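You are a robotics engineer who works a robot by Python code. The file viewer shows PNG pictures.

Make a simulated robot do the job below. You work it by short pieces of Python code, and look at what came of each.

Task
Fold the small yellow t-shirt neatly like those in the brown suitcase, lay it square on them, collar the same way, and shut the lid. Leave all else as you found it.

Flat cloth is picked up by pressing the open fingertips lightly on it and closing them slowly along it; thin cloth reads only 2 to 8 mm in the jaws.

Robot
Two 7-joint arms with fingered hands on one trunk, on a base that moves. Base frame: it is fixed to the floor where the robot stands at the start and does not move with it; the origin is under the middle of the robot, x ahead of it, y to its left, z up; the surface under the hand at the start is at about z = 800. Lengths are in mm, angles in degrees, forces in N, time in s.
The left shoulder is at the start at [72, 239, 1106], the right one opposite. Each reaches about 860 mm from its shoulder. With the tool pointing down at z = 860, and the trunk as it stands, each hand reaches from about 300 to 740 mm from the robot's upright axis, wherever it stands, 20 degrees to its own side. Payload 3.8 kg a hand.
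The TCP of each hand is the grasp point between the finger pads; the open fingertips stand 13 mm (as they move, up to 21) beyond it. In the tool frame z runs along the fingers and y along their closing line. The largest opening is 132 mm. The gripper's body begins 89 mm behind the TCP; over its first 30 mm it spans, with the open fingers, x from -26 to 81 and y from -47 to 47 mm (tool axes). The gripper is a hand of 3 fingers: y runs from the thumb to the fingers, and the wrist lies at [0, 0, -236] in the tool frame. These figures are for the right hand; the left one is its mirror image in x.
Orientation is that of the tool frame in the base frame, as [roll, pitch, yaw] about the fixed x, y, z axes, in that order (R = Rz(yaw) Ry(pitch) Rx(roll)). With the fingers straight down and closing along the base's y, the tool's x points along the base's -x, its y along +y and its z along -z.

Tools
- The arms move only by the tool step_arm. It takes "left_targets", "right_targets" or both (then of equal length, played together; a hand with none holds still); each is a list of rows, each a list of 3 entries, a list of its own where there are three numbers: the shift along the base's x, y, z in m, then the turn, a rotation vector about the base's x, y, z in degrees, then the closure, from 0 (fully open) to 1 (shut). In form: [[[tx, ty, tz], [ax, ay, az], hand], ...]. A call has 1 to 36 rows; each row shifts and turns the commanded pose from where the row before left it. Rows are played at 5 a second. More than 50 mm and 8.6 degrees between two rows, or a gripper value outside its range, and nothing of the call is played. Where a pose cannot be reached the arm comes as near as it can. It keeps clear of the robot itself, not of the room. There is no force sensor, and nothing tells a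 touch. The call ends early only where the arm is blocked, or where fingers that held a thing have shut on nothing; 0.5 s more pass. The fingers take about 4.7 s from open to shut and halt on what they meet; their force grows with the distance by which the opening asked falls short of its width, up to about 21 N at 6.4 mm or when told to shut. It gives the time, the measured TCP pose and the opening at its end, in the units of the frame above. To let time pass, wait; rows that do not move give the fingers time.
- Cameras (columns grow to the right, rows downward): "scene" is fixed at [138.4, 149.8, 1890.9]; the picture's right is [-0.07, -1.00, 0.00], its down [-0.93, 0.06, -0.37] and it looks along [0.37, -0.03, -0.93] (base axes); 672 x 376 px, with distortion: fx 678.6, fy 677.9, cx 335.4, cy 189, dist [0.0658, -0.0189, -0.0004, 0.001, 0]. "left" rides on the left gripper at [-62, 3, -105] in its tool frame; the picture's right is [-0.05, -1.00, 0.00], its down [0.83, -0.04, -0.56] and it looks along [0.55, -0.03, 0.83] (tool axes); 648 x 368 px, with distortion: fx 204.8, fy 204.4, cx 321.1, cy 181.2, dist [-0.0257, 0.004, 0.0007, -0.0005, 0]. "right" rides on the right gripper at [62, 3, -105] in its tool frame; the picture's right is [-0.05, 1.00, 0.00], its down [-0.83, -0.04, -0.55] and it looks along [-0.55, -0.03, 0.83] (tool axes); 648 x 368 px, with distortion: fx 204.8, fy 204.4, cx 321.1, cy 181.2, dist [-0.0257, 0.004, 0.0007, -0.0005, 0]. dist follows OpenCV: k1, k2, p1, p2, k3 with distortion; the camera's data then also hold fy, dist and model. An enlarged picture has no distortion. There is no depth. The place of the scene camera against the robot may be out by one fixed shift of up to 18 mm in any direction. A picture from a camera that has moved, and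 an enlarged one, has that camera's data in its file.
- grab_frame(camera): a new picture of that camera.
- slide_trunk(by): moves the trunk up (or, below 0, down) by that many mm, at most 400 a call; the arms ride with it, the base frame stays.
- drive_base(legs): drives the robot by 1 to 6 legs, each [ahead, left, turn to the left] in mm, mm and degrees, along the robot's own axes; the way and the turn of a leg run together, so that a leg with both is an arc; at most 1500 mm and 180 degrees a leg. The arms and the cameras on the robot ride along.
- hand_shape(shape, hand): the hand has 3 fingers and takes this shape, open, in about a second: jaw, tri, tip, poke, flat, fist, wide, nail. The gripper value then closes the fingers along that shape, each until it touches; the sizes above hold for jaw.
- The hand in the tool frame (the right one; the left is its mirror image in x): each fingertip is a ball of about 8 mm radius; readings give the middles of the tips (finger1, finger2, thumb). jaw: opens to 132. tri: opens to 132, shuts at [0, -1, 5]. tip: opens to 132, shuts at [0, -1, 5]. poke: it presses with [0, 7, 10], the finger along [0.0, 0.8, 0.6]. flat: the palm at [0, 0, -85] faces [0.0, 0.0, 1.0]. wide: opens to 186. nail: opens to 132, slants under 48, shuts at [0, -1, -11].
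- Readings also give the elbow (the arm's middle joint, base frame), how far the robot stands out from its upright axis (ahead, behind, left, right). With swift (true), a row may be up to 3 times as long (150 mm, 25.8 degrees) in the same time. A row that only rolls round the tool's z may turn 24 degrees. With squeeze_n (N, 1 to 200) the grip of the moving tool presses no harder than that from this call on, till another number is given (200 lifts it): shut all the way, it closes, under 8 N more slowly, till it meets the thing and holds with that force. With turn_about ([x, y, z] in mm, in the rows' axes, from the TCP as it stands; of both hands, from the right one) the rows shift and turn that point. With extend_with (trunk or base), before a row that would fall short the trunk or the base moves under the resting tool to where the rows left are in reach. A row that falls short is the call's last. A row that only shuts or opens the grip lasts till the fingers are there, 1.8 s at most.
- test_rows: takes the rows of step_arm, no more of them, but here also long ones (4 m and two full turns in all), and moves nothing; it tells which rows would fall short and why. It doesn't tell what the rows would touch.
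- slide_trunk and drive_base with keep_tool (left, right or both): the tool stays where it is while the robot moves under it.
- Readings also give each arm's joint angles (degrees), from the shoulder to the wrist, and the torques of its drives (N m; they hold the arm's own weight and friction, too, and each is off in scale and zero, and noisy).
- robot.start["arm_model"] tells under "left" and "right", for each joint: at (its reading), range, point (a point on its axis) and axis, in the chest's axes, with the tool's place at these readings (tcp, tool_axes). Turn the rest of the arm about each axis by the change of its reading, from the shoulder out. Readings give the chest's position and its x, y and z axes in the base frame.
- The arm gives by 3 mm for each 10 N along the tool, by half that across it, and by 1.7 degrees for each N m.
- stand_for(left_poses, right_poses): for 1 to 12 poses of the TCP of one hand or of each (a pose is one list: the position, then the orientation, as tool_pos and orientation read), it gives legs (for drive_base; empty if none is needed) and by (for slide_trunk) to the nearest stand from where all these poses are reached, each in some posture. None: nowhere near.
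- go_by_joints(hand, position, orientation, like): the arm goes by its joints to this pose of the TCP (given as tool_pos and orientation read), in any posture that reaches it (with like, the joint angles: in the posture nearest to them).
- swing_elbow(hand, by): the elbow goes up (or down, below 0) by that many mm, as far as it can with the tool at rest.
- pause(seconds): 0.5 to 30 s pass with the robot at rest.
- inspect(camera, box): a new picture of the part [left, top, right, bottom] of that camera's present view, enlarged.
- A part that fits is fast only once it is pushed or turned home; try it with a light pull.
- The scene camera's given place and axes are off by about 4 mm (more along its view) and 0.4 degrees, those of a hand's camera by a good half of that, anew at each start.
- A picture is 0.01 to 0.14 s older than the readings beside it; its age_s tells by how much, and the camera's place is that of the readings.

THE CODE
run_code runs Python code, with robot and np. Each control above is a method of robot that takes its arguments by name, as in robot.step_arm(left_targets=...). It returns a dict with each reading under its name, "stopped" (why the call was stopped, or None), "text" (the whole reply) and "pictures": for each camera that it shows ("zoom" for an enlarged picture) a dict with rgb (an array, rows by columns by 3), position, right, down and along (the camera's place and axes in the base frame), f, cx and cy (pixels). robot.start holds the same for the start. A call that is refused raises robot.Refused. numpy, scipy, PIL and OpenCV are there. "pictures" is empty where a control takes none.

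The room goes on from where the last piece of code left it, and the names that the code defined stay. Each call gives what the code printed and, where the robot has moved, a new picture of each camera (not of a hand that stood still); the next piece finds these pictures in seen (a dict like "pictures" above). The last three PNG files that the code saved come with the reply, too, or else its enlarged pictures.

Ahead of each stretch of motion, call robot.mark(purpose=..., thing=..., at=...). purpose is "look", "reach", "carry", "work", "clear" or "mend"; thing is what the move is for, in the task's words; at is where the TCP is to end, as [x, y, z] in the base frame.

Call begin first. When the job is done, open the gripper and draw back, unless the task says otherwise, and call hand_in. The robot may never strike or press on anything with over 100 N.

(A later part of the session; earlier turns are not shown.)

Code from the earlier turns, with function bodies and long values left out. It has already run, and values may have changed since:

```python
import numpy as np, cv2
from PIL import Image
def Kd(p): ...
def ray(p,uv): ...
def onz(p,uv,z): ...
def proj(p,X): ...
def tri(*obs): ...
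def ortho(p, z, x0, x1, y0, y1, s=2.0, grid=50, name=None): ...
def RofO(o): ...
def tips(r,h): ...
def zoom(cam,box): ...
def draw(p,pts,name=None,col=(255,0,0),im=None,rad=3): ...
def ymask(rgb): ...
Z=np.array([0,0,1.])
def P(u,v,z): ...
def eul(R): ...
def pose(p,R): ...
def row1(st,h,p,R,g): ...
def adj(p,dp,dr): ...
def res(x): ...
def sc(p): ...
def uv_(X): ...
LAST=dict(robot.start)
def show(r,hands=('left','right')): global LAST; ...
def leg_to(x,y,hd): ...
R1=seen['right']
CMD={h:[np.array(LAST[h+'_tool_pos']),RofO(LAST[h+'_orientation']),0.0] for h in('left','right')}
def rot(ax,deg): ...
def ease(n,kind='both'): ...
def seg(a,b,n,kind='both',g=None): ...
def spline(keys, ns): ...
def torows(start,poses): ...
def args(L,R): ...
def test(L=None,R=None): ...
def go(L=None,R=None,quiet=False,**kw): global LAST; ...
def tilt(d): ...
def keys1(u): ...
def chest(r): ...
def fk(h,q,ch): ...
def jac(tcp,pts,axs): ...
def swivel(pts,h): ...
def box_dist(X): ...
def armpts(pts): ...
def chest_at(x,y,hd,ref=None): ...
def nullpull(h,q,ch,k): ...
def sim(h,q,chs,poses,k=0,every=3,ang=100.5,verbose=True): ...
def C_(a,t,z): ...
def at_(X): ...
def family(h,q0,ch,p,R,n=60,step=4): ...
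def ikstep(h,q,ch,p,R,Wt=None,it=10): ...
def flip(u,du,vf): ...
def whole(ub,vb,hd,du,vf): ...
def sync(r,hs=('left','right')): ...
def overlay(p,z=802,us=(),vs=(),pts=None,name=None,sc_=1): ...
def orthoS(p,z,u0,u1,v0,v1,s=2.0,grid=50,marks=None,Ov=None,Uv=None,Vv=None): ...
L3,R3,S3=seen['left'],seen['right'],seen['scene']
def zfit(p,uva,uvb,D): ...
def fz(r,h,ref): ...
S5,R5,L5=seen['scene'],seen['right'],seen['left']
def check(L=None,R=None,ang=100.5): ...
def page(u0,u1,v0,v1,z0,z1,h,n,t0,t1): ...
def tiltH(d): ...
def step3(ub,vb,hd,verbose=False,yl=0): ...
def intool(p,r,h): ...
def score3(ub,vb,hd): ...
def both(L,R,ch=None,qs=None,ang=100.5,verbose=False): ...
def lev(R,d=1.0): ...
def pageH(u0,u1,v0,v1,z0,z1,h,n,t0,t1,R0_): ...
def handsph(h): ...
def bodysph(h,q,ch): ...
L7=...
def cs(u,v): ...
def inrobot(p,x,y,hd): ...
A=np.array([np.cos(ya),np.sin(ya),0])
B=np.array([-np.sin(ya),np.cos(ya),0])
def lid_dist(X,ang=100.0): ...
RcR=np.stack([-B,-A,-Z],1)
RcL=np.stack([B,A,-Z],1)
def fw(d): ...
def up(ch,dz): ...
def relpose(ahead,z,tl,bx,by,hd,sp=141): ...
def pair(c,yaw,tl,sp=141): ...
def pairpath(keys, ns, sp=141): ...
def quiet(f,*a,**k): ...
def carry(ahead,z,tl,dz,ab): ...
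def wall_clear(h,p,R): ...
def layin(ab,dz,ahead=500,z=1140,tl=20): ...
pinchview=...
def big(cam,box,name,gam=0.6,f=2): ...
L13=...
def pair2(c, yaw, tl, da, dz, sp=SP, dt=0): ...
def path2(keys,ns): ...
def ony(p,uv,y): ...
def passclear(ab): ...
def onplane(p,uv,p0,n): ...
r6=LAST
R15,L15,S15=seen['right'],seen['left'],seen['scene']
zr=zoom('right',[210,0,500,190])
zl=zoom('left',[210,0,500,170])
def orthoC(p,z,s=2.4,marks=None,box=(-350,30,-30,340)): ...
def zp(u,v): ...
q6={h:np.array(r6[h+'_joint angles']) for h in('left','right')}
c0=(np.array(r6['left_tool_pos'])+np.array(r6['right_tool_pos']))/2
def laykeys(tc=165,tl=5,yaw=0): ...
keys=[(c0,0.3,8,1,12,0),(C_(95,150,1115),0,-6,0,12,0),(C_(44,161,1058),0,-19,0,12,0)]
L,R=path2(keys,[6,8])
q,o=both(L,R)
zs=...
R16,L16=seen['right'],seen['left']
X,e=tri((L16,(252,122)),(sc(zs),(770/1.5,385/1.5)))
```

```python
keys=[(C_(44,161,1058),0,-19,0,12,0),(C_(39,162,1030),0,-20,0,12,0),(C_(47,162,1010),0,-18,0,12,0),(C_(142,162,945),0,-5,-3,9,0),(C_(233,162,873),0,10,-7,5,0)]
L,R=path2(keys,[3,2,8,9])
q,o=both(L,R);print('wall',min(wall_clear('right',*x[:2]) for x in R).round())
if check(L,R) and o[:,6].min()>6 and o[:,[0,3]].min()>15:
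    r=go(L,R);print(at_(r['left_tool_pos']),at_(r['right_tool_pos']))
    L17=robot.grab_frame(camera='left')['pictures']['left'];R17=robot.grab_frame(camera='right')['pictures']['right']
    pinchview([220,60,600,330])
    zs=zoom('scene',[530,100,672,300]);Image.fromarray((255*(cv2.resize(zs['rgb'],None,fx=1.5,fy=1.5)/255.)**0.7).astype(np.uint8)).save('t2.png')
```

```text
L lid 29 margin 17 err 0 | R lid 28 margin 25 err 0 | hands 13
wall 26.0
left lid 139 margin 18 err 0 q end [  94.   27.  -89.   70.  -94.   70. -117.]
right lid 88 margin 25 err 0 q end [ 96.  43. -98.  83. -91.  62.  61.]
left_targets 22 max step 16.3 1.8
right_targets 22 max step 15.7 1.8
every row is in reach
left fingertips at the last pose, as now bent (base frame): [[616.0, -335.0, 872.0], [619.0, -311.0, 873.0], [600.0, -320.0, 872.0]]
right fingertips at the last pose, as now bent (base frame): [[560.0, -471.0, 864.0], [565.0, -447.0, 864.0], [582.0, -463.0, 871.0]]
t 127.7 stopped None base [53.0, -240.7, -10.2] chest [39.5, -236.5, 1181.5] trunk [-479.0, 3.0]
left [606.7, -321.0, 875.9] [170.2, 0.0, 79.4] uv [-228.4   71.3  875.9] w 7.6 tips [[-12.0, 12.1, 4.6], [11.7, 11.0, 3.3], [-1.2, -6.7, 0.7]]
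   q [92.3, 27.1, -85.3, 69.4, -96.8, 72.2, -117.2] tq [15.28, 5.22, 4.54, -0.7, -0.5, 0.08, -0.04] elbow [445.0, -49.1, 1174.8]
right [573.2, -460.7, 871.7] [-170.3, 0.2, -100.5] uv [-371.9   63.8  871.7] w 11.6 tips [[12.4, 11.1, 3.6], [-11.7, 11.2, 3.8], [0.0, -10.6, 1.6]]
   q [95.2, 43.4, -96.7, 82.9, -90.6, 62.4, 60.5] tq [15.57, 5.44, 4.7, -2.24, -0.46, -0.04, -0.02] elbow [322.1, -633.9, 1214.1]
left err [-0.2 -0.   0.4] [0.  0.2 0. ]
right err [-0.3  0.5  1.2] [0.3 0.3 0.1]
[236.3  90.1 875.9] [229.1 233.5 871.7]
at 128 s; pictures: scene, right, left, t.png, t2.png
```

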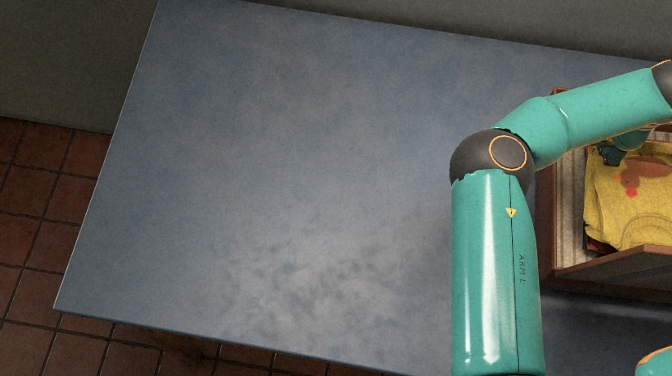

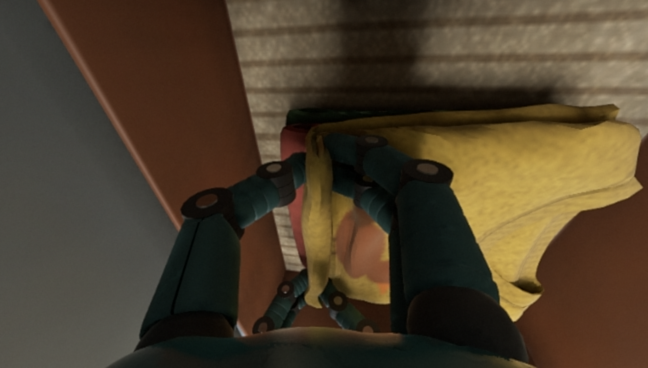

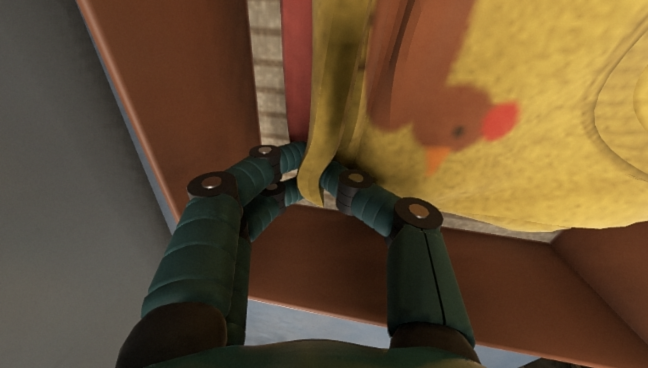

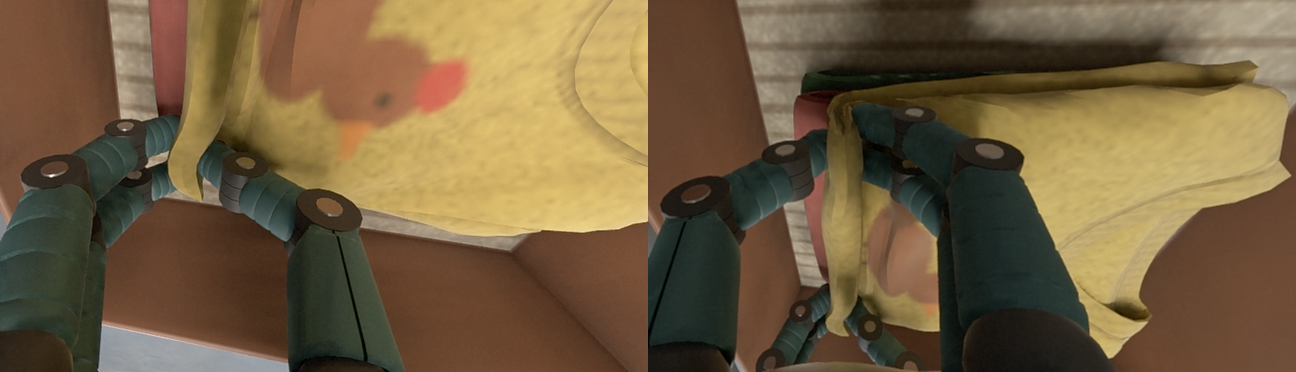

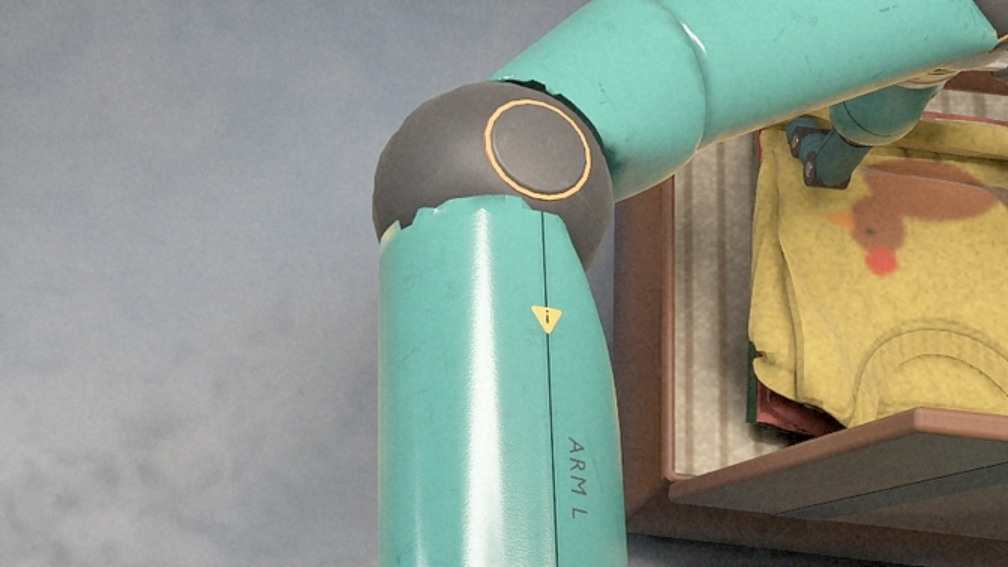

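```python
robot.mark(purpose='clear',thing='small yellow t-shirt',at=[float(x) for x in C_(243,234,872)])
gs=[.86,.82,.79,.76];f=[.15,.45,.75,1]
L=[];R=[]
for a,g in zip(f,gs):
    l,r_=pair2(C_(233+13*a,162,873+3*a),0,10+5*a,-7,5);l[2]=g;r_[2]=g;L.append(l);R.append(r_)
q,o=both(L,R);print('wall',min(wall_clear('right',*x[:2]) for x in R).round())
if check(L,R):
    r=go(L,R)
    for h in('left','right'): print(h,at_(tips(r,h)))
    pinchview([200,60,500,330])
    zs=zoom('scene',[560,110,672,280]);Image.fromarray(orthoC(sc(zs),855,3.2,box=(-230,-30,20,300))).save('t2.png')
```

```text
L lid 90 margin 43 err 0 | R lid 36 margin 48 err 0 | hands 16
wall 20.0
left lid 142 margin 43 err 0 q end [  93.   28.  -87.   72. -102.   69. -114.]
right lid 89 margin 49 err 0 q end [ 96.  44. -98.  85. -97.  59.  65.]
left_targets 4 max step 4.0 1.5
right_targets 4 max step 4.0 1.5
every row is in reach
left fingertips at the last pose, as now bent (base frame): [[630.0, -338.0, 877.0], [632.0, -314.0, 877.0], [613.0, -322.0, 876.0]]
right fingertips at the last pose, as now bent (base frame): [[575.0, -474.0, 867.0], [579.0, -450.0, 867.0], [596.0, -465.0, 874.0]]
t 129.0 stopped None base [53.0, -240.7, -10.2] chest [39.7, -236.8, 1181.6] trunk [-479.0, 3.0]
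left [620.2, -323.3, 879.4] [165.1, -0.1, 79.4] uv [-228.2   85.   879.4] w 38.0 tips [[-11.6, 24.5, 4.7], [12.4, 23.6, 5.2], [0.4, -30.2, 4.4]]
   q [92.8, 27.9, -86.5, 71.7, -101.3, 69.5, -113.8] tq [15.58, 2.92, 5.16, 0.12, 0.14, 0.01, -0.05] elbow [446.0, -46.0, 1179.0]
right [586.6, -463.5, 874.0] [-165.1, 0.1, -100.4] uv [-372.2   77.5  874. ] w 35.6 tips [[12.5, 26.4, 5.0], [-11.9, 26.9, 5.0], [-0.1, -26.1, 4.9]]
   q [95.7, 44.0, -97.8, 85.1, -96.5, 59.4, 64.9] tq [15.14, 4.36, 4.61, -1.48, 0.16, 0.05, -0.07] elbow [319.9, -637.1, 1217.0]
left err [0.5 0.1 0.9] [0.1 0.1 0. ]
right err [0.3 0.1 0.5] [0.1 0.1 0.2]
left [[274.9 101.4 881.1]
 [274.1  77.4 880.5]
 [221.9  89.4 867.4]]
right [[218.6 246.4 862.4]
 [218.  222.  862.3]
 [269.2 233.6 876. ]]
at 130 s; pictures: scene, right, left, t.png, t2.png
```

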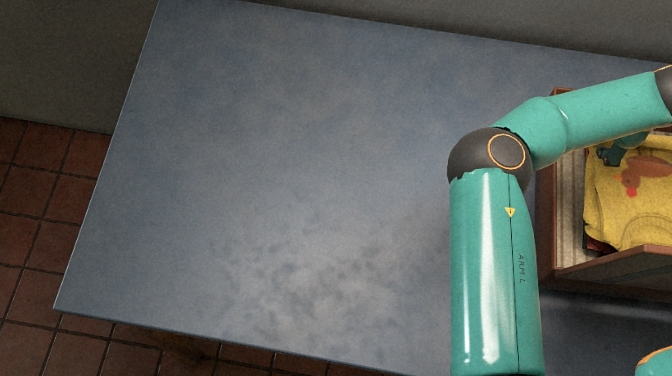

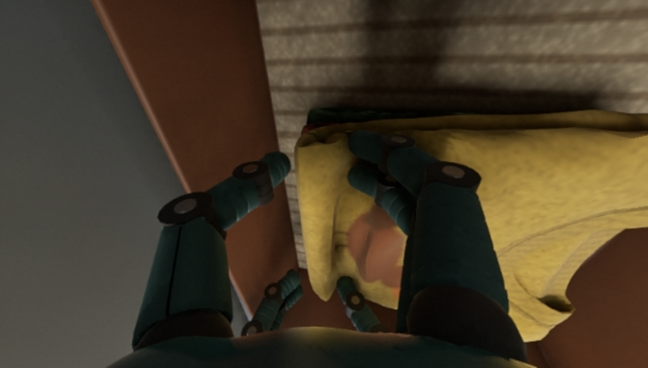

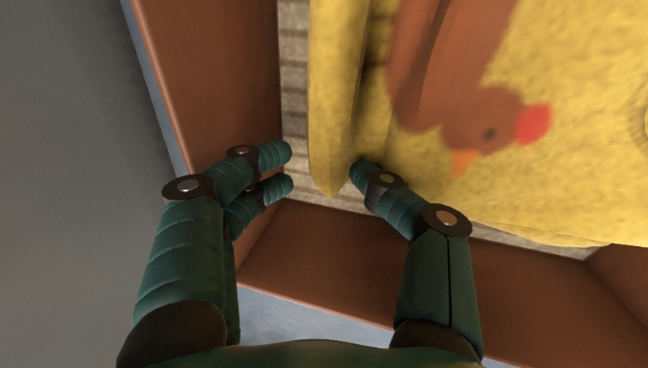

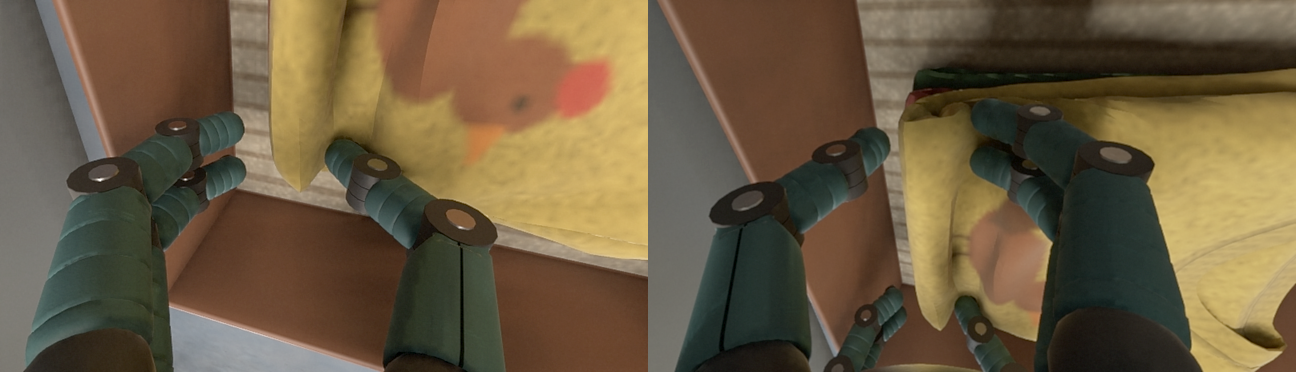

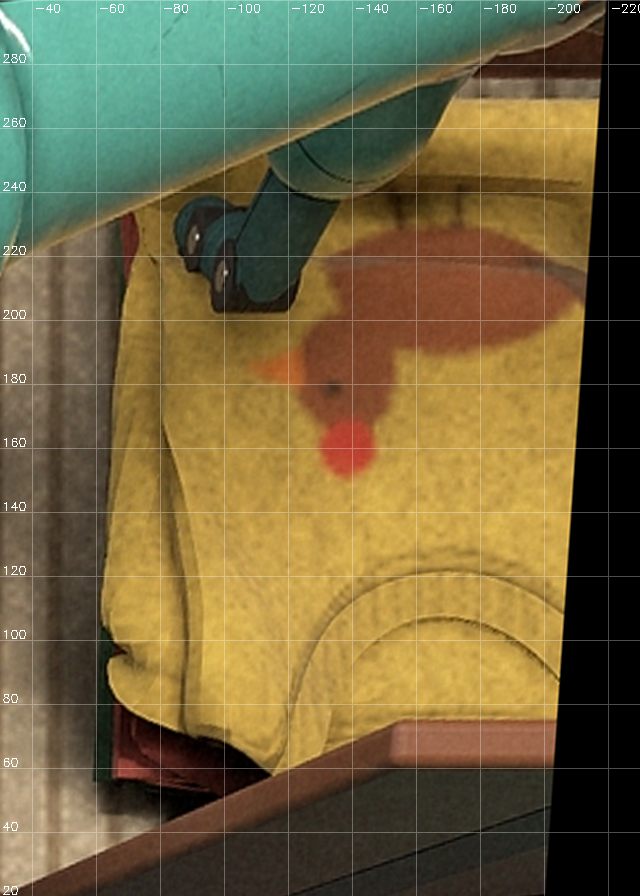

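```python
robot.mark(purpose='clear',thing='small yellow t-shirt',at=[float(x) for x in C_(225,240,985)])
L=seg(CMD['left'],[C_(232,80,990),fw(15)@RcL,.76],7);R=seg(CMD['right'],[C_(226,242,985),fw(15)@RcR,.76],7)
for ps in(L,R): ps[0][0]=ps[0][0]+3*A
q,o=both(L,R)
if check(L,R) and o[:,[0,3]].min()>15:
    r=go(L,R)
    L18=robot.grab_frame(camera='left')['pictures']['left'];R18=robot.grab_frame(camera='right')['pictures']['right']
    zs=zoom('scene',[560,110,672,280])
    Image.fromarray(np.hstack([orthoC(sc(zs),860,2.6,box=(-290,-30,20,300)),orthoC(R18,860,2.6,box=(-290,-30,20,300))])).save('t2.png')
    pinchview([260,20,620,300])
```

```text
L lid 93 margin 36 err 0 | R lid 39 margin 46 err 0 | hands 18
left lid 145 margin 37 err 0 q end [ 101.   36.  -82.   82.  -95.   78. -112.]
right lid 92 margin 46 err 0 q end [105.  52. -94.  93. -89.  69.  64.]
left_targets 7 max step 20.2 0.0
right_targets 7 max step 20.1 0.0
every row is in reach
left fingertips at the last pose, as now bent (base frame): [[626.0, -327.0, 991.0], [631.0, -303.0, 991.0], [579.0, -306.0, 978.0]]
right fingertips at the last pose, as now bent (base frame): [[543.0, -476.0, 974.0], [548.0, -452.0, 973.0], [594.0, -473.0, 987.0]]
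t 131.5 stopped None base [53.0, -240.7, -10.2] chest [40.4, -236.9, 1181.0] trunk [-479.0, 3.0]
left [604.2, -310.7, 990.2] [165.1, -0.2, 79.5] uv [-218.7   66.9  990.2] w 32.7 tips [[-11.6, 24.5, 4.7], [12.4, 23.6, 5.2], [-0.4, -25.4, 4.5]]
   q [101.5, 35.8, -81.6, 81.5, -94.6, 78.9, -112.2] tq [16.13, 4.02, 6.11, -1.34, -0.33, -0.05, -0.06] elbow [445.8, -19.0, 1241.9]
right [568.5, -469.0, 985.4] [-165.1, 0.2, -100.5] uv [-380.9   60.7  985.4] w 30.4 tips [[12.1, 23.6, 6.2], [-12.4, 23.7, 5.4], [-0.4, -25.8, 4.6]]
   q [105.7, 52.4, -94.0, 93.2, -88.3, 68.2, 63.4] tq [16.29, 3.71, 6.19, -2.61, -0.24, -0.07, 0.0] elbow [296.1, -658.0, 1279.8]
left err [-0.1 -0.4  0.2] [0.2 0.1 0.1]
right err [-0.1 -0.6  0.4] [0.2 0.1 0.1]
at 132 s; pictures: scene, right, left, t2.png, t.png
```

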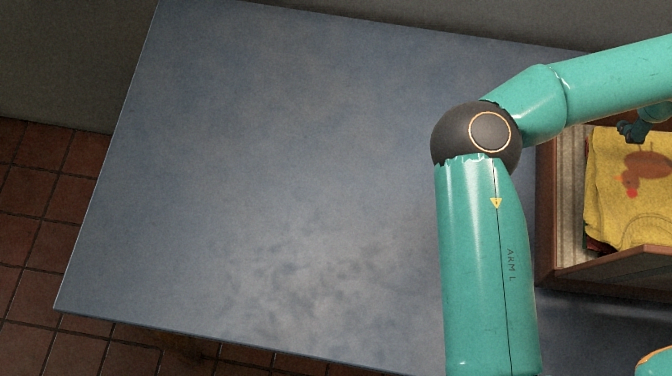

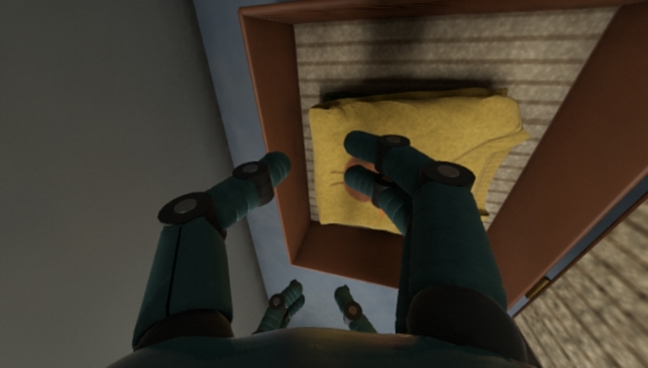

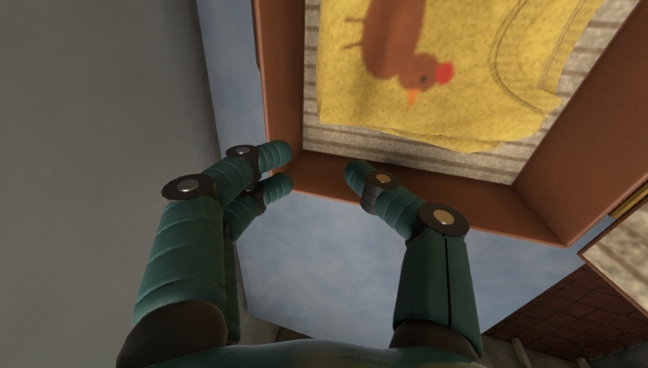

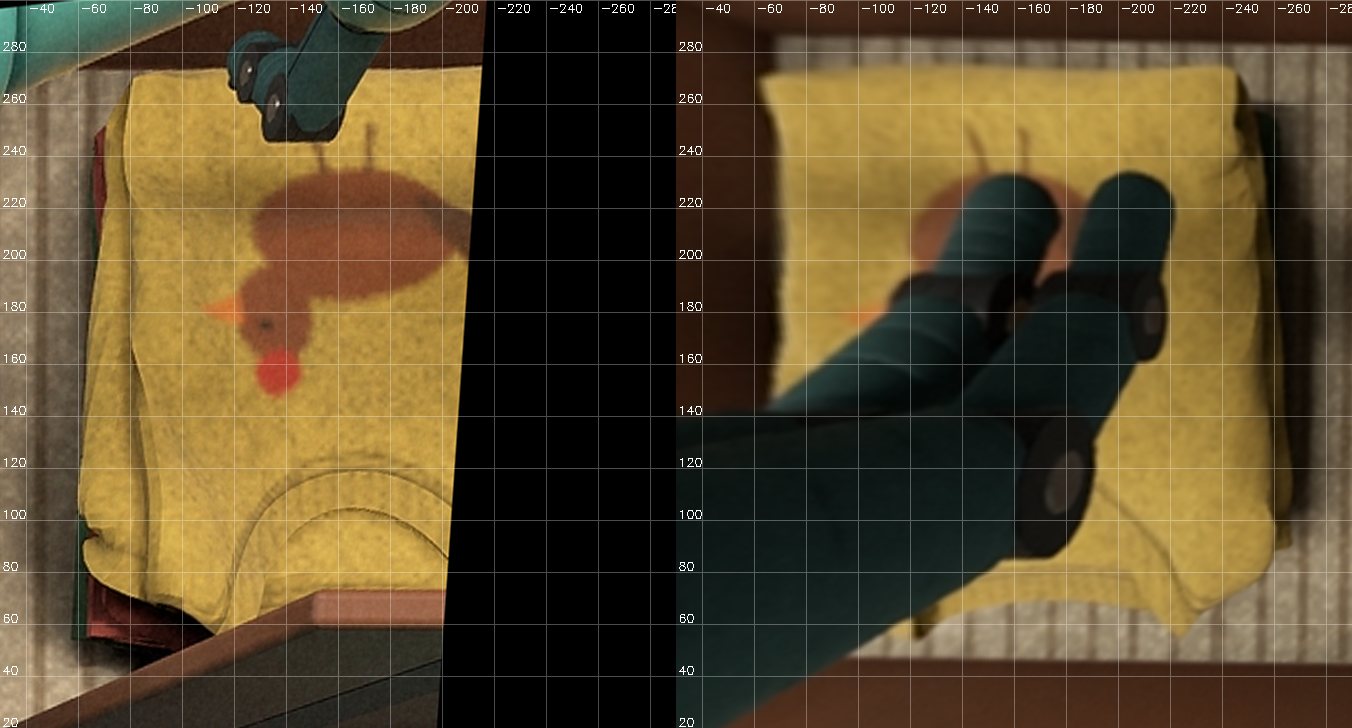

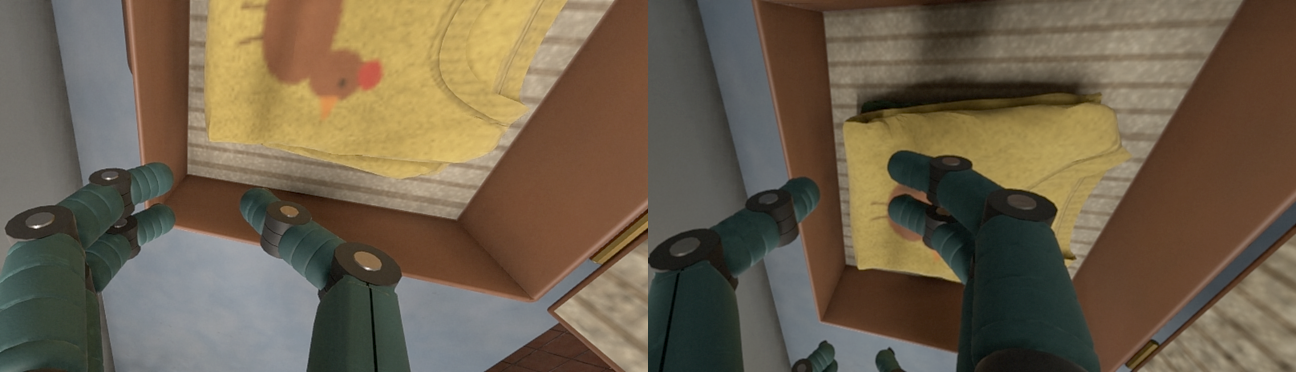

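```python
r7=LAST
zl=zoom('left',[300,0,620,182]);zr=zoom('right',[290,60,550,250]);zs=zoom('scene',[570,110,672,265])
Image.fromarray((255*(np.vstack([cv2.resize(zl['rgb'],None,fx=1.8,fy=1.8),cv2.resize(zr['rgb'],None,fx=1.8,fy=1.8)])/255.)**0.8).astype(np.uint8)).save('t.png')
Image.fromarray(cv2.resize(zs['rgb'],None,fx=1.8,fy=1.8)).save('t2.png')
```

```text
at 132 s; pictures: t.png, t2.png
```

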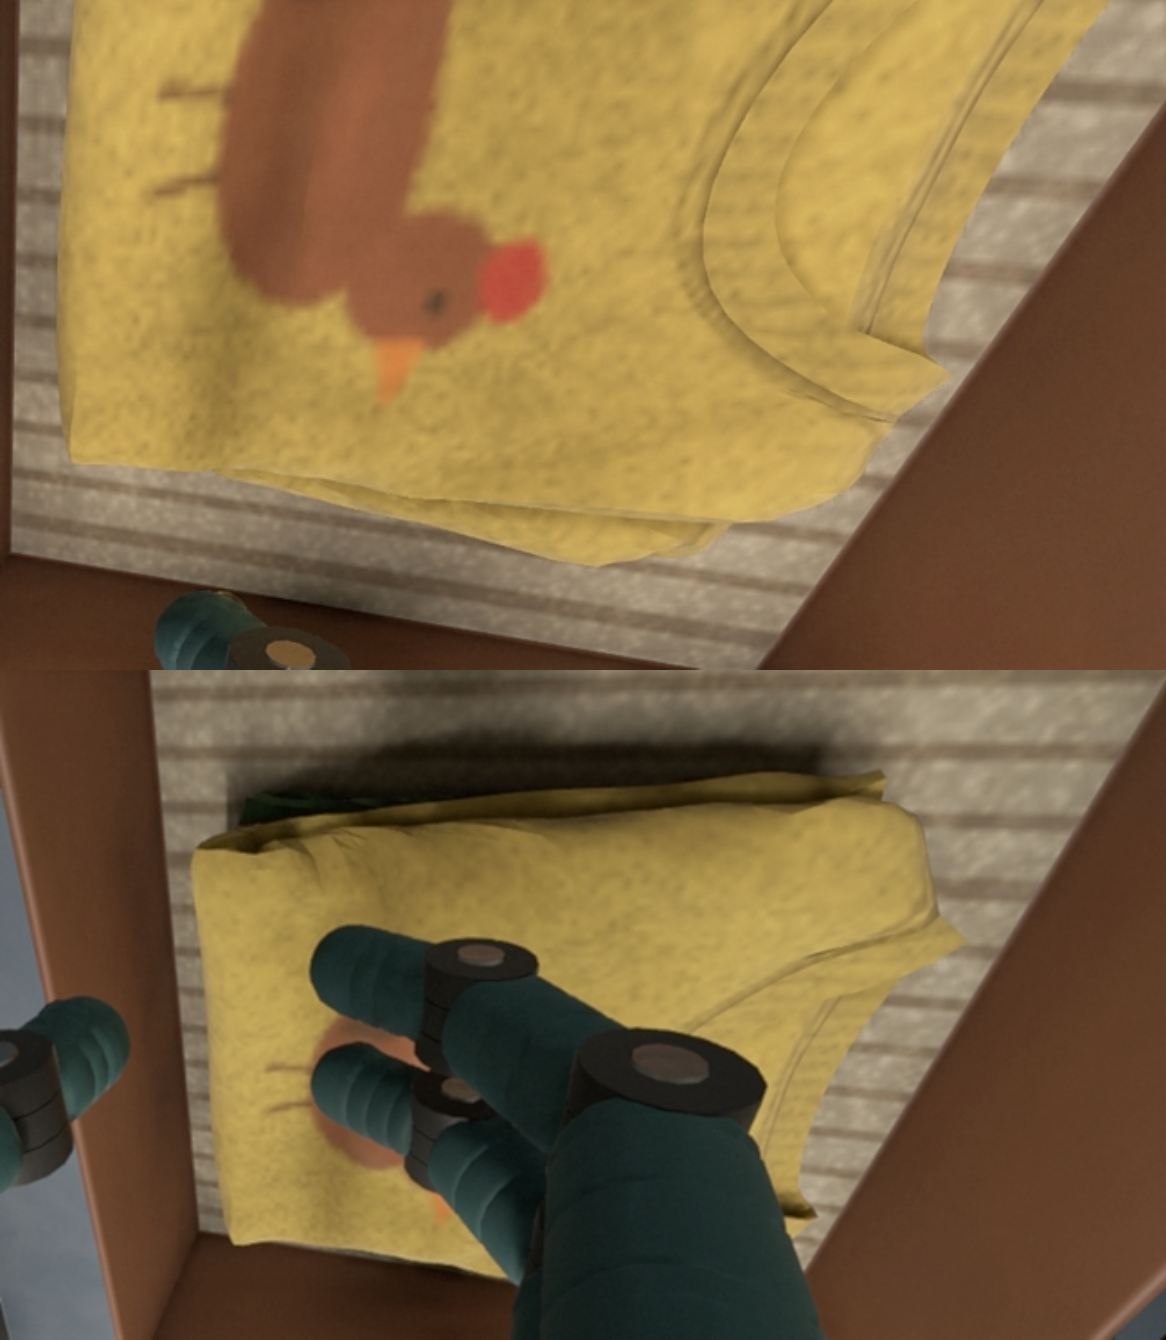

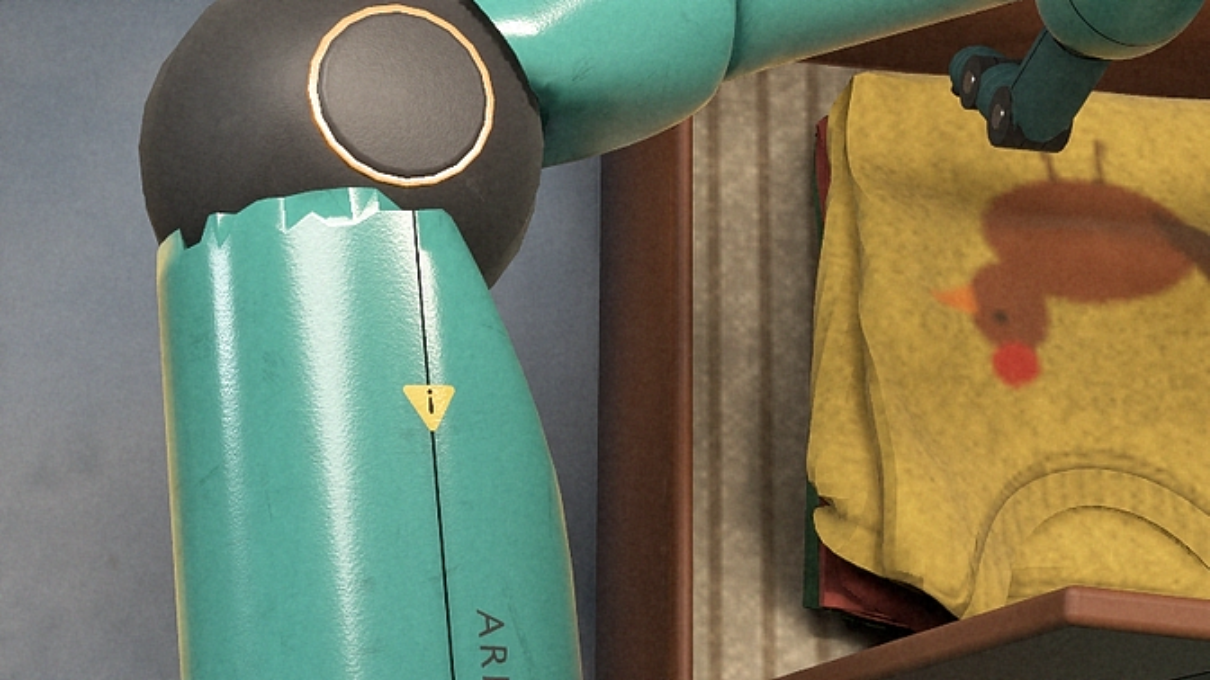

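```python
def l_(u,v): return (zl,(u/1.8,v/1.8))
def r__(u,v): return (zr,(u/1.8,(v-670)/1.8))
def s_(u,v): return (sc(zs),(u/1.8,v/1.8))
for n,ob in(('eye',[l_(434,301),s_(1000,317)]),('foot1',[l_(160,95),s_(1098,143),r__(268,1068)]),('foot2',[l_(155,193),r__(266,1109)]),('far L corner',[l_(73,462),s_(855,75),r__(232,1243)]),('hem L',[l_(598,566),s_(810,482)]),('collar kink',[l_(860,331),r__(779,1200)])):
    X,e=tri(*ob);print(n,at_(X),e)
print('far R',at_(onz(*r__(195,850),872)),'neck R',at_(onz(*r__(968,941),850)),'hem R',at_(onz(*r__(884,772),845)),'shoulder R',at_(onz(*r__(910,812),858)),'neck L',at_(onz(*l_(948,377),858)))
print('rim',at_(onz(R18,(239,8),900)),at_(onz(R18,(291,264),900)),at_(onz(L18,(566,246),900)),'lid low corner',at_(onz(L18,(580,255),908)))
```

```text
eye [169.2 124.9 874.5] [2.0, 2.0]
foot1 [246.8 166.2 867.7] [3.7, 2.7, 1.5]
foot2 [248.8 142.4 858.8] [2.1, 2.1]
far L corner [263.1  74.4 873.6] [4.6, 2.6, 3.3]
hem L [101.   58.4 864.6] [1.8, 1.8]
collar kink [ 63.8 122.6 852.4] [2.0, 2.0]
far R [268.  247.9 872. ] neck R [ 47.3 220.5 850. ] hem R [ 82.4 264.  845. ] shoulder R [ 79.3 256.7 858. ] neck L [ 46.3 115.  858. ]
rim [310.9 333.1 900. ] [314.8  -3.3 900. ] [ -7.8 -11.1 900. ] lid low corner [-15.7 -12.2 908. ]
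at 132 s; pictures: none, as the robot has not moved
```

```python
HA,HZ=-6.,903.
def lidframe(th):
    c,s=np.cos(np.radians(th)),np.sin(np.radians(th));return c*A+s*Z,-s*A+c*Z
def lidpose(th,rho,t,off=0,yaw=0,pitch=0,g=.86):
    d,n=lidframe(th);R=np.stack([-d,-n,-B],1)
    R=rot(n,yaw)@R;R=rot(d,pitch)@R
    return [C_(HA,t,HZ)+rho*d+off*n,R,g]
print(lidpose(0,220,0,0,20,0)[1][:,2]@A,lidpose(0,220,0,0,0,10)[1][:,2]@Z)
rho=225
pre=lidpose(100,rho,-55,5,0,0,.62)
L=spline([CMD['left'],[C_(170,-10,1060),rot(A,-30)@fw(8)@RcL,.62],[C_(50,-70,1115),rot(A,-68)@RcL,.62],pre],[6,6,6])
print(at_(L[6][0]+100*L[6][1][:,2])-at_(L[6][0]))
R=spline([CMD['right'],[C_(200,330,1060),fw(12)@RcR,.5],[C_(130,440,1085),fw(10)@RcR,.3],[C_(70,480,1090),fw(10)@RcR,.3]],[6,6,6])
q,o=both(L,R);print(q['left'].round(),q['right'].round(),o[:,0].round(),o[:,3].round())
for yw in(0,20):
    qq=q['left'].copy();ps=[lidpose(th,rho,6,5,yw*(100-th)/95) for th in np.linspace(100,5,20)]
    qq,oo=sim('left',qq,chest(LAST),ps,10,every=4)
b=bodysph('right',q['right'],chest(LAST));print('right vs sweep',min((lid_dist(b[0],th)-b[1]).min() for th in range(0,101,5)))
```

```text
0.34202014332566866 -0.17364817766693033
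[ 11.7  58.9 -80. ]
L lid 55 margin -49 err 0 | R lid 73 margin 25 err 0 | hands 70
[   9.  105.  -22.  131.   18.   54. -222.] [112. 102. -91. 118. -75.  83.  39.] [132. 147. 160. 159. 150. 141. 133. 125. 117. 106.  96.  86.  75.  66.  60.  57.  55.  56.] [ 74.  83.  90.  98. 105. 113. 122. 130. 138. 144. 142. 140. 139. 138. 139. 139. 139. 137.]
0 uv [-143.9 -214.9 1123.7] el [ 232.   297.  1183.6] sw 82 lid 230 q [  23.   92.  -28.  137.    6.   37. -208.] margin -36 j 7 err 0
4 uv [-144.  -136.8 1125.4] el [ 283.3  271.  1154.6] sw 89 lid 241 q [  41.   83.  -39.  123.   -2.   42. -177.] margin -5 j 7 err 0
8 uv [-144.1  -62.7 1100.4] el [ 329.   234.5 1130.5] sw 92 lid 267 q [  51.   73.  -49.  105.   -6.   49. -156.] margin 16 j 7 err 0
12 uv [-144.2   -1.8 1051.5] el [ 364.1  191.2 1105.9] sw 92 lid 262 q [  57.   63.  -56.   87.   -7.   57. -141.] margin 31 j 7 err 0
16 uv [-144.3   38.8  984.7] el [ 387.4  142.2 1077.6] sw 91 lid 251 q [  60.   52.  -63.   67.   -6.   66. -129.] margin 43 j 7 err 0
19 uv [-144.3   52.8  927.6] el [ 396.1  100.9 1052.6] sw 89 lid 238 q [  60.   44.  -67.   51.   -4.   74. -120.] margin 41 j 6 err 0
0 uv [-143.9 -214.9 1123.7] el [ 232.   297.  1183.6] sw 82 lid 230 q [  23.   92.  -28.  137.    6.   37. -208.] margin -36 j 7 err 0
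4 uv [-144.  -136.8 1125.4] el [ 279.9  270.8 1137.4] sw 91 lid 238 q [  37.   80.  -37.  122.    0.   42. -181.] margin -9 j 7 err 0
8 uv [-144.1  -62.7 1100.4] el [ 315.1  238.3 1102.4] sw 95 lid 255 q [  44.   71.  -44.  108.   -0.   45. -164.] margin 8 j 7 err 0
12 uv [-144.2   -1.8 1051.5] el [ 336.6  207.1 1073.7] sw 96 lid 267 q [  47.   62.  -49.   94.    1.   46. -150.] margin 22 j 7 err 0
16 uv [-144.3   38.8  984.7] el [ 346.8  181.8 1050.2] sw 95 lid 265 q [  47.   56.  -55.   84.    3.   45. -137.] margin 35 j 7 err 0
19 uv [-144.3   52.8  927.6] el [ 348.8  168.6 1036.4] sw 93 lid 257 q [  47.   53.  -59.   79.    4.   42. -128.] margin 44 j 7 err 0
right vs sweep 105.31006027927128
at 132 s; pictures: none, as the robot has not moved
```

```python
def lidpose(th,rho,t,off=0,yaw=0,pitch=0,g=.86):
    d,n=lidframe(th);R=np.stack([d,n,-B],1)
    R=rot(n,yaw)@R;R=rot(d,pitch)@R
    return [C_(HA,t,HZ)+rho*d+off*n,R,g]
ch=chest(LAST);qa=np.array(LAST['left_joint angles'])
pre=lidpose(100,rho,-50,5,20,0,.6)
qb=ikstep('left',[35,88,-35,130,0,40,-30],ch,pre[0],pre[1],it=60);print(qb,swivel(fk('left',qb,ch)[2],'left'))
n=24;Rs=[fk('left',qa+(qb-qa)*t,ch)[1] for t in ease(n,'lin')]
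Ps=spline([CMD['left'],[C_(185,0,1055),RcL,.6],[C_(60,-65,1110),RcL,.6],pre],[7,9,8])
L=[[p[0],R_,.6] for p,R_ in zip(Ps,Rs)];L[-1]=pre
R=spline([CMD['right'],[C_(200,330,1060),fw(12)@RcR,.3],[C_(130,430,1085),fw(10)@RcR,0],[C_(70,470,1090),fw(10)@RcR,0]],[7,8,6]);R+=[R[-1]]*3
q,o=both(L,R);print(q['left'].round(),q['right'].round(),'\n',o[:,0].round(),'\n',o[:,1].round(),'\n',o[:,3].round(),'wall',min(wall_clear('left',*x[:2]) for x in L[:4]))
ps=[lidpose(th,rho,6,5,20) for th in np.linspace(100,5,20)]
qq,oo=sim('left',q['left'],ch,ps,10,every=4)
check(L,R)
```

```text
[ 13.7  84.2 -29.  125.4  14.8  60.5 -42.6] 82.53761238953625
L lid 46 margin 17 err 0 | R lid 73 margin 24 err 0 | hands 67
[ 45.  95. -69. 127.  28.  66. -59.] [112. 101. -91. 119. -75.  83.  41.] 
 [119. 127. 133. 138. 143. 148. 153. 160. 168. 168. 161. 152. 139. 126. 114. 102.  91.  80.  71.  61.  53.  49.  47.  49.] 
 [34. 32. 30. 27. 24. 22. 19. 18. 17. 17. 18. 20. 22. 24. 27. 30. 33. 36. 39. 36. 31. 26. 22. 17.] 
 [ 73.  82.  88.  95. 101. 107. 113. 119. 126. 131. 137. 142. 139. 136. 134. 132. 131. 130. 129. 129. 128. 128. 128. 128.] wall 109.91071727660407
0 uv [-143.9 -214.9 1123.7] el [ 280.1  274.2 1172.7] sw 73 lid 216 q [ 47.  87. -68. 131.  29.  54. -62.] margin 13 j 4 err 0
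4 uv [-144.  -136.8 1125.4] el [ 306.1  257.4 1165.4] sw 75 lid 220 q [ 54.  82. -70. 122.  36.  52. -42.] margin 22 j 4 err 0
8 uv [-144.1  -62.7 1100.4] el [ 334.2  234.3 1154.1] sw 76 lid 232 q [ 60.  76. -75. 111.  39.  50. -22.] margin 33 j 4 err 0
12 uv [-144.2   -1.8 1051.5] el [ 360.3  206.3 1140.7] sw 74 lid 246 q [ 64.  69. -81.  99.  40.  49.  -3.] margin 45 j 4 err 0
16 uv [-144.3   38.8  984.7] el [ 381.3  175.7 1124. ] sw 69 lid 256 q [ 66.  62. -89.  87.  41.  49.  14.] margin 57 j 4 err 0
19 uv [-144.3   52.8  927.6] el [ 392.1  152.9 1108.7] sw 65 lid 251 q [ 67.  57. -94.  79.  42.  50.  28.] margin 53 j 3 err 0
left lid 171 margin 17 err 0 q end [ 45.  95. -69. 127.  28.  66. -59.]
right lid 125 margin 25 err 0 q end [112. 101. -91. 119. -75.  83.  41.]
left_targets 24 max step 19.0 9.2
right_targets 24 max step 19.0 0.4
every row is in reach
left fingertips at the last pose, as now bent (base frame): [[328.0, -135.0, 1110.0], [325.0, -126.0, 1132.0], [374.0, -139.0, 1129.0]]
right fingertips at the last pose, as now bent (base frame): [[349.0, -672.0, 1080.0], [353.0, -648.0, 1080.0], [398.0, -669.0, 1090.0]]
at 132 s; pictures: scene
```

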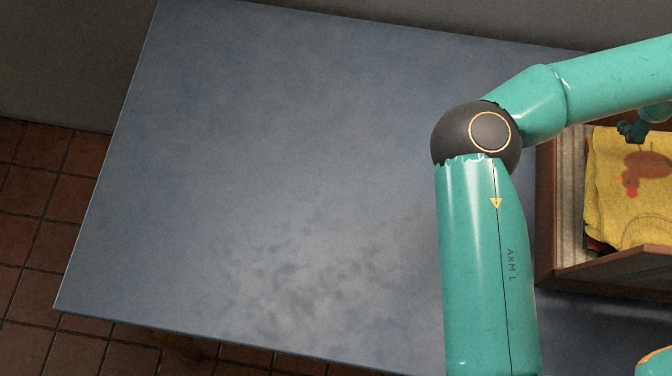

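```python
n=27;Rs=[fk('left',qa+(qb-qa)*t,ch)[1] for t in ease(n,'lin')]
Ps=spline([CMD['left'],[C_(185,0,1055),RcL,.6],[C_(60,-65,1110),RcL,.6],pre],[8,10,9])
L=[[p[0],R_,.6] for p,R_ in zip(Ps,Rs)];L[-1]=pre
R=spline([CMD['right'],[C_(200,330,1060),fw(12)@RcR,.3],[C_(130,425,1085),fw(10)@RcR,0],[C_(80,460,1090),fw(10)@RcR,0]],[7,8,6]);R+=[R[-1]]*6
q,o=both(L,R)
robot.mark(purpose='reach',thing='suitcase lid',at=[float(x) for x in lidpose(100,rho,6,5,20)[0]])
if check(L,R) and o[:,[0,3]].min()>25:
    r=go(L,R);print(at_(tips(r,'left')),at_(r['right_elbow']))
    L19=robot.grab_frame(camera='left')['pictures']['left']
    zs=zoom('scene',[520,75,672,310]);Image.fromarray(cv2.resize(zs['rgb'],None,fx=1.8,fy=1.8)).save('t2.png')
    im=draw(L19,[C_(HA,0,HZ)+x*lidframe(100)[0]+w*lidframe(100)[1] for x in range(20,314,20) for w in(0,10)],rad=1);Image.fromarray(cv2.resize(im,None,fx=2,fy=2)).save('t.png')
```

```text
L lid 46 margin 17 err 0 | R lid 73 margin 26 err 0 | hands 65
left lid 169 margin 17 err 0 q end [ 45.  95. -69. 127.  28.  66. -59.]
right lid 125 margin 26 err 0 q end [112.  98. -91. 118. -75.  83.  42.]
left_targets 27 max step 17.2 8.1
right_targets 27 max step 19.1 0.4
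every row is in reach
left fingertips at the last pose, as now bent (base frame): [[328.0, -135.0, 1110.0], [326.0, -126.0, 1132.0], [374.0, -139.0, 1129.0]]
right fingertips at the last pose, as now bent (base frame): [[360.0, -663.0, 1080.0], [365.0, -640.0, 1080.0], [410.0, -660.0, 1090.0]]
t 134.4 stopped stopped in row 9 (right hand): the arm was blocked; the commanded pose is now the measured one base [55.8, -238.8, -10.2] chest [41.0, -236.0, 1181.3] trunk [-478.0, 3.0]
left [579.5, -230.6, 1048.2] [-148.7, 13.2, 114.9] uv [-144.5   28.  1048.2] w 53.1 tips [[-12.0, 34.4, 4.9], [10.8, 34.4, 4.9], [-0.4, -36.5, 4.4]]
   q [91.6, 45.9, -66.1, 61.9, -56.8, 94.7, -110.1] tq [16.74, 5.06, 5.81, 0.55, 0.43, -0.05, -0.03] elbow [441.9, 53.0, 1212.0]
right [530.7, -530.3, 1059.5] [-168.1, 0.0, -99.4] uv [-448.1   34.7 1059.5] w 131.3 tips [[12.7, 74.0, 5.0], [-11.7, 74.2, 4.7], [0.1, -75.0, 3.8]]
   q [109.6, 65.3, -89.9, 97.6, -80.0, 77.1, 53.3] tq [15.0, 3.73, 5.99, -2.87, -0.2, -0.16, 0.01] elbow [243.9, -702.0, 1310.0]
left err [228.4 -99.9 -75.5] [  -5.  -121.   -52.9]
right err [145.7 125.6 -30.5] [-0.3 -1.9  1.2]
[[ 224.5    4.2 1029.5]
 [ 211.6  -13.8 1024.3]
 [ 163.9   23.1 1063.1]] [ -50.2  531.3 1310. ]
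at 134 s; pictures: scene, right, left, t2.png, t.png
```

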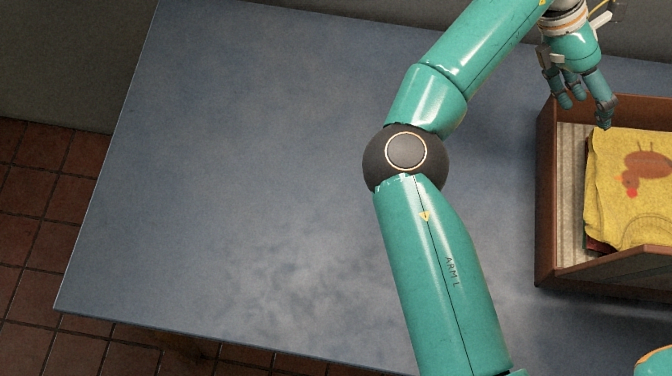

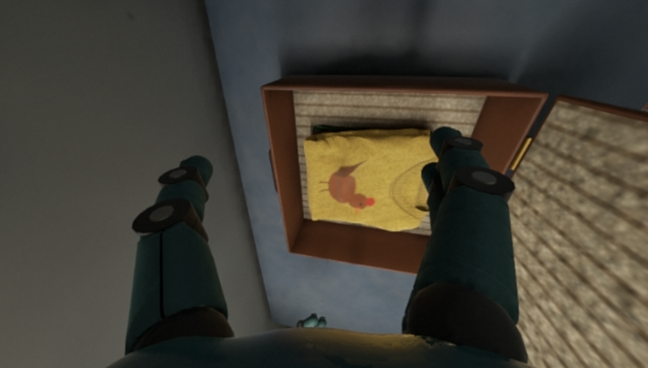

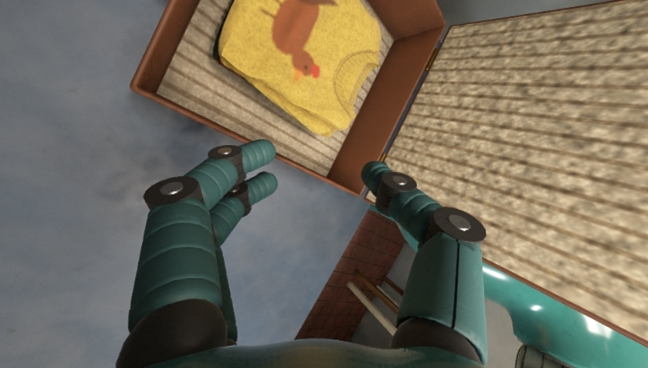

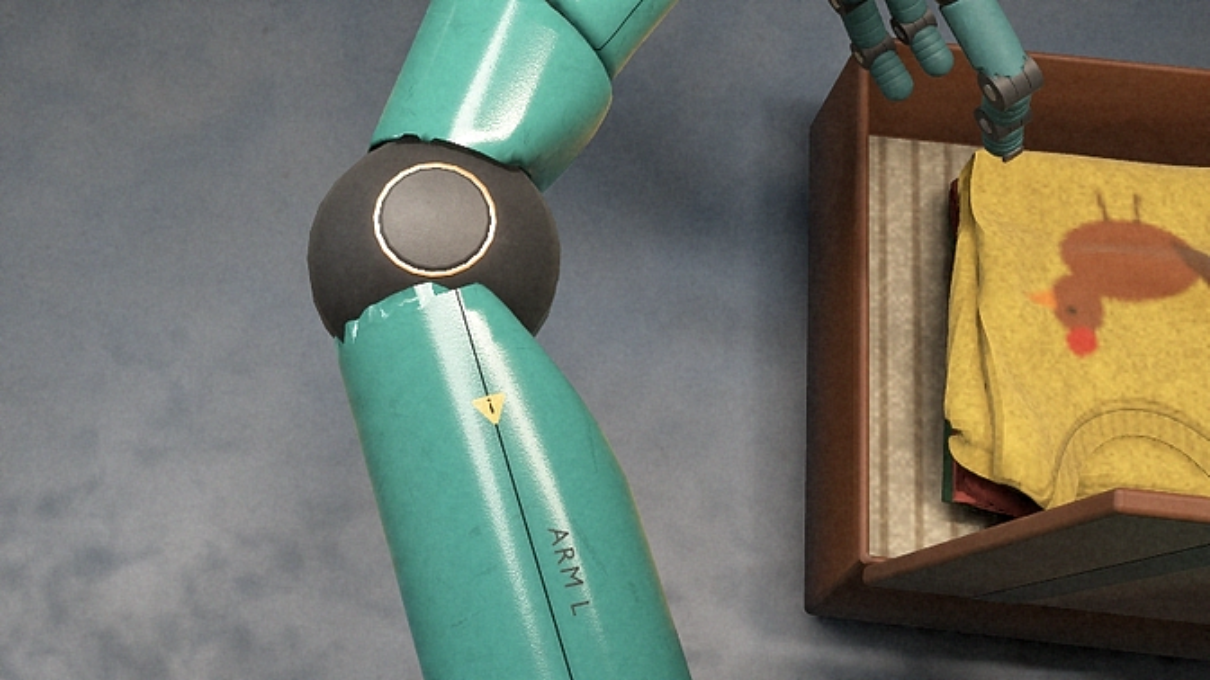

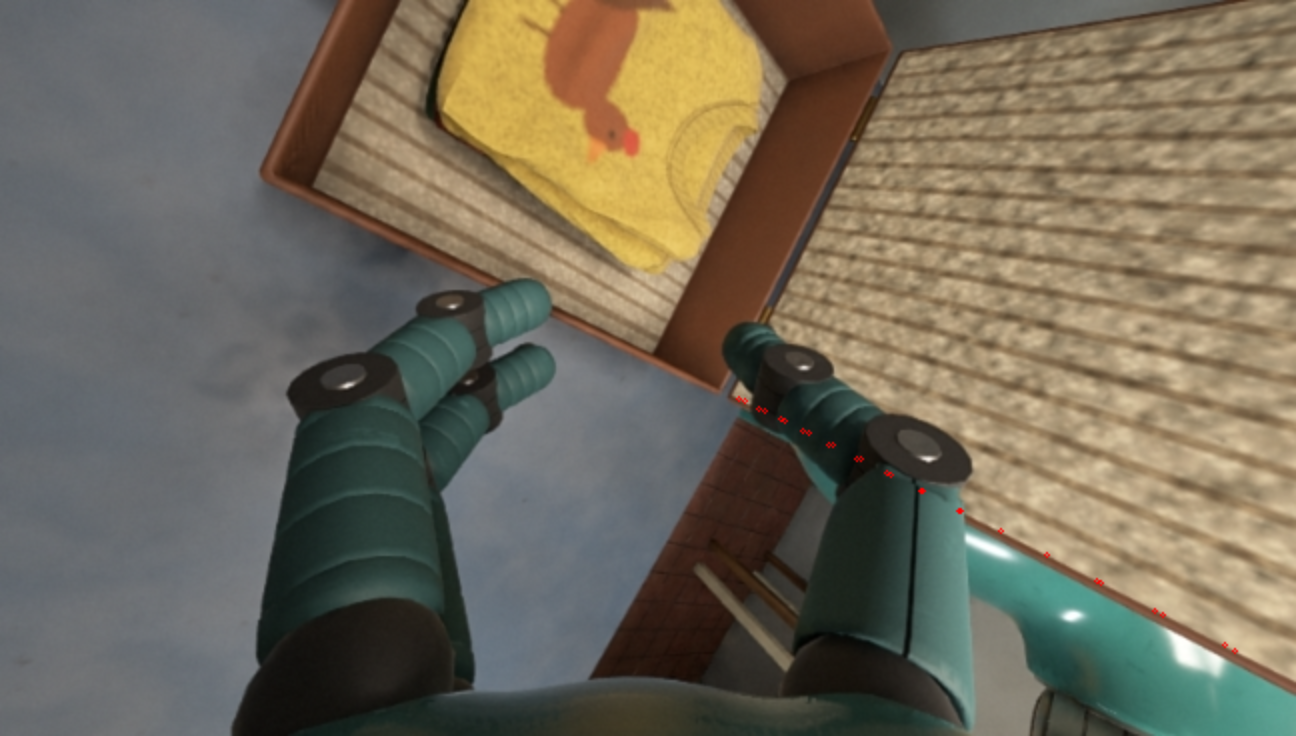

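```python
sync(LAST);CMD['right'][2]=0;r8=LAST
def gam(im,g=0.6): return (255*(im/255.)**g).astype(np.uint8)
R19=robot.grab_frame(camera='right')['pictures']['right']
ims=[gam(x['rgb']) for x in(L5,L3,R19,R1,L13,L7)]
# where a wall at y=-770 would meet table height and floor
for im,p in zip(ims,(L5,L3,R19,R1,L13,L7)):
    pts=np.array([C_(a,600,z) for a in range(-1200,500,50) for z in(0,800,1310)])
    c=(pts-p['position'])@np.array([p['right'],p['down'],p['along']]).T;ok=(c[:,2]>0)&(np.hypot(c[:,0],c[:,1])/np.abs(c[:,2])<2.2)
    if ok.any(): draw(p,pts[ok],im=im,rad=1)
Image.fromarray(np.vstack([np.hstack(ims[0:2]),np.hstack(ims[2:4]),np.hstack(ims[4:6])])).save('t.png')
z_=zoom('left',[420,0,648,70]);Image.fromarray(gam(z_['rgb'])).save('t2.png')
print(r8['stands out'],r6['stands out'])
```

```text
[650.0, 280.0, 430.0, 500.0] [530.0, 280.0, 400.0, 400.0]
at 134 s; pictures: t.png, t2.png
```

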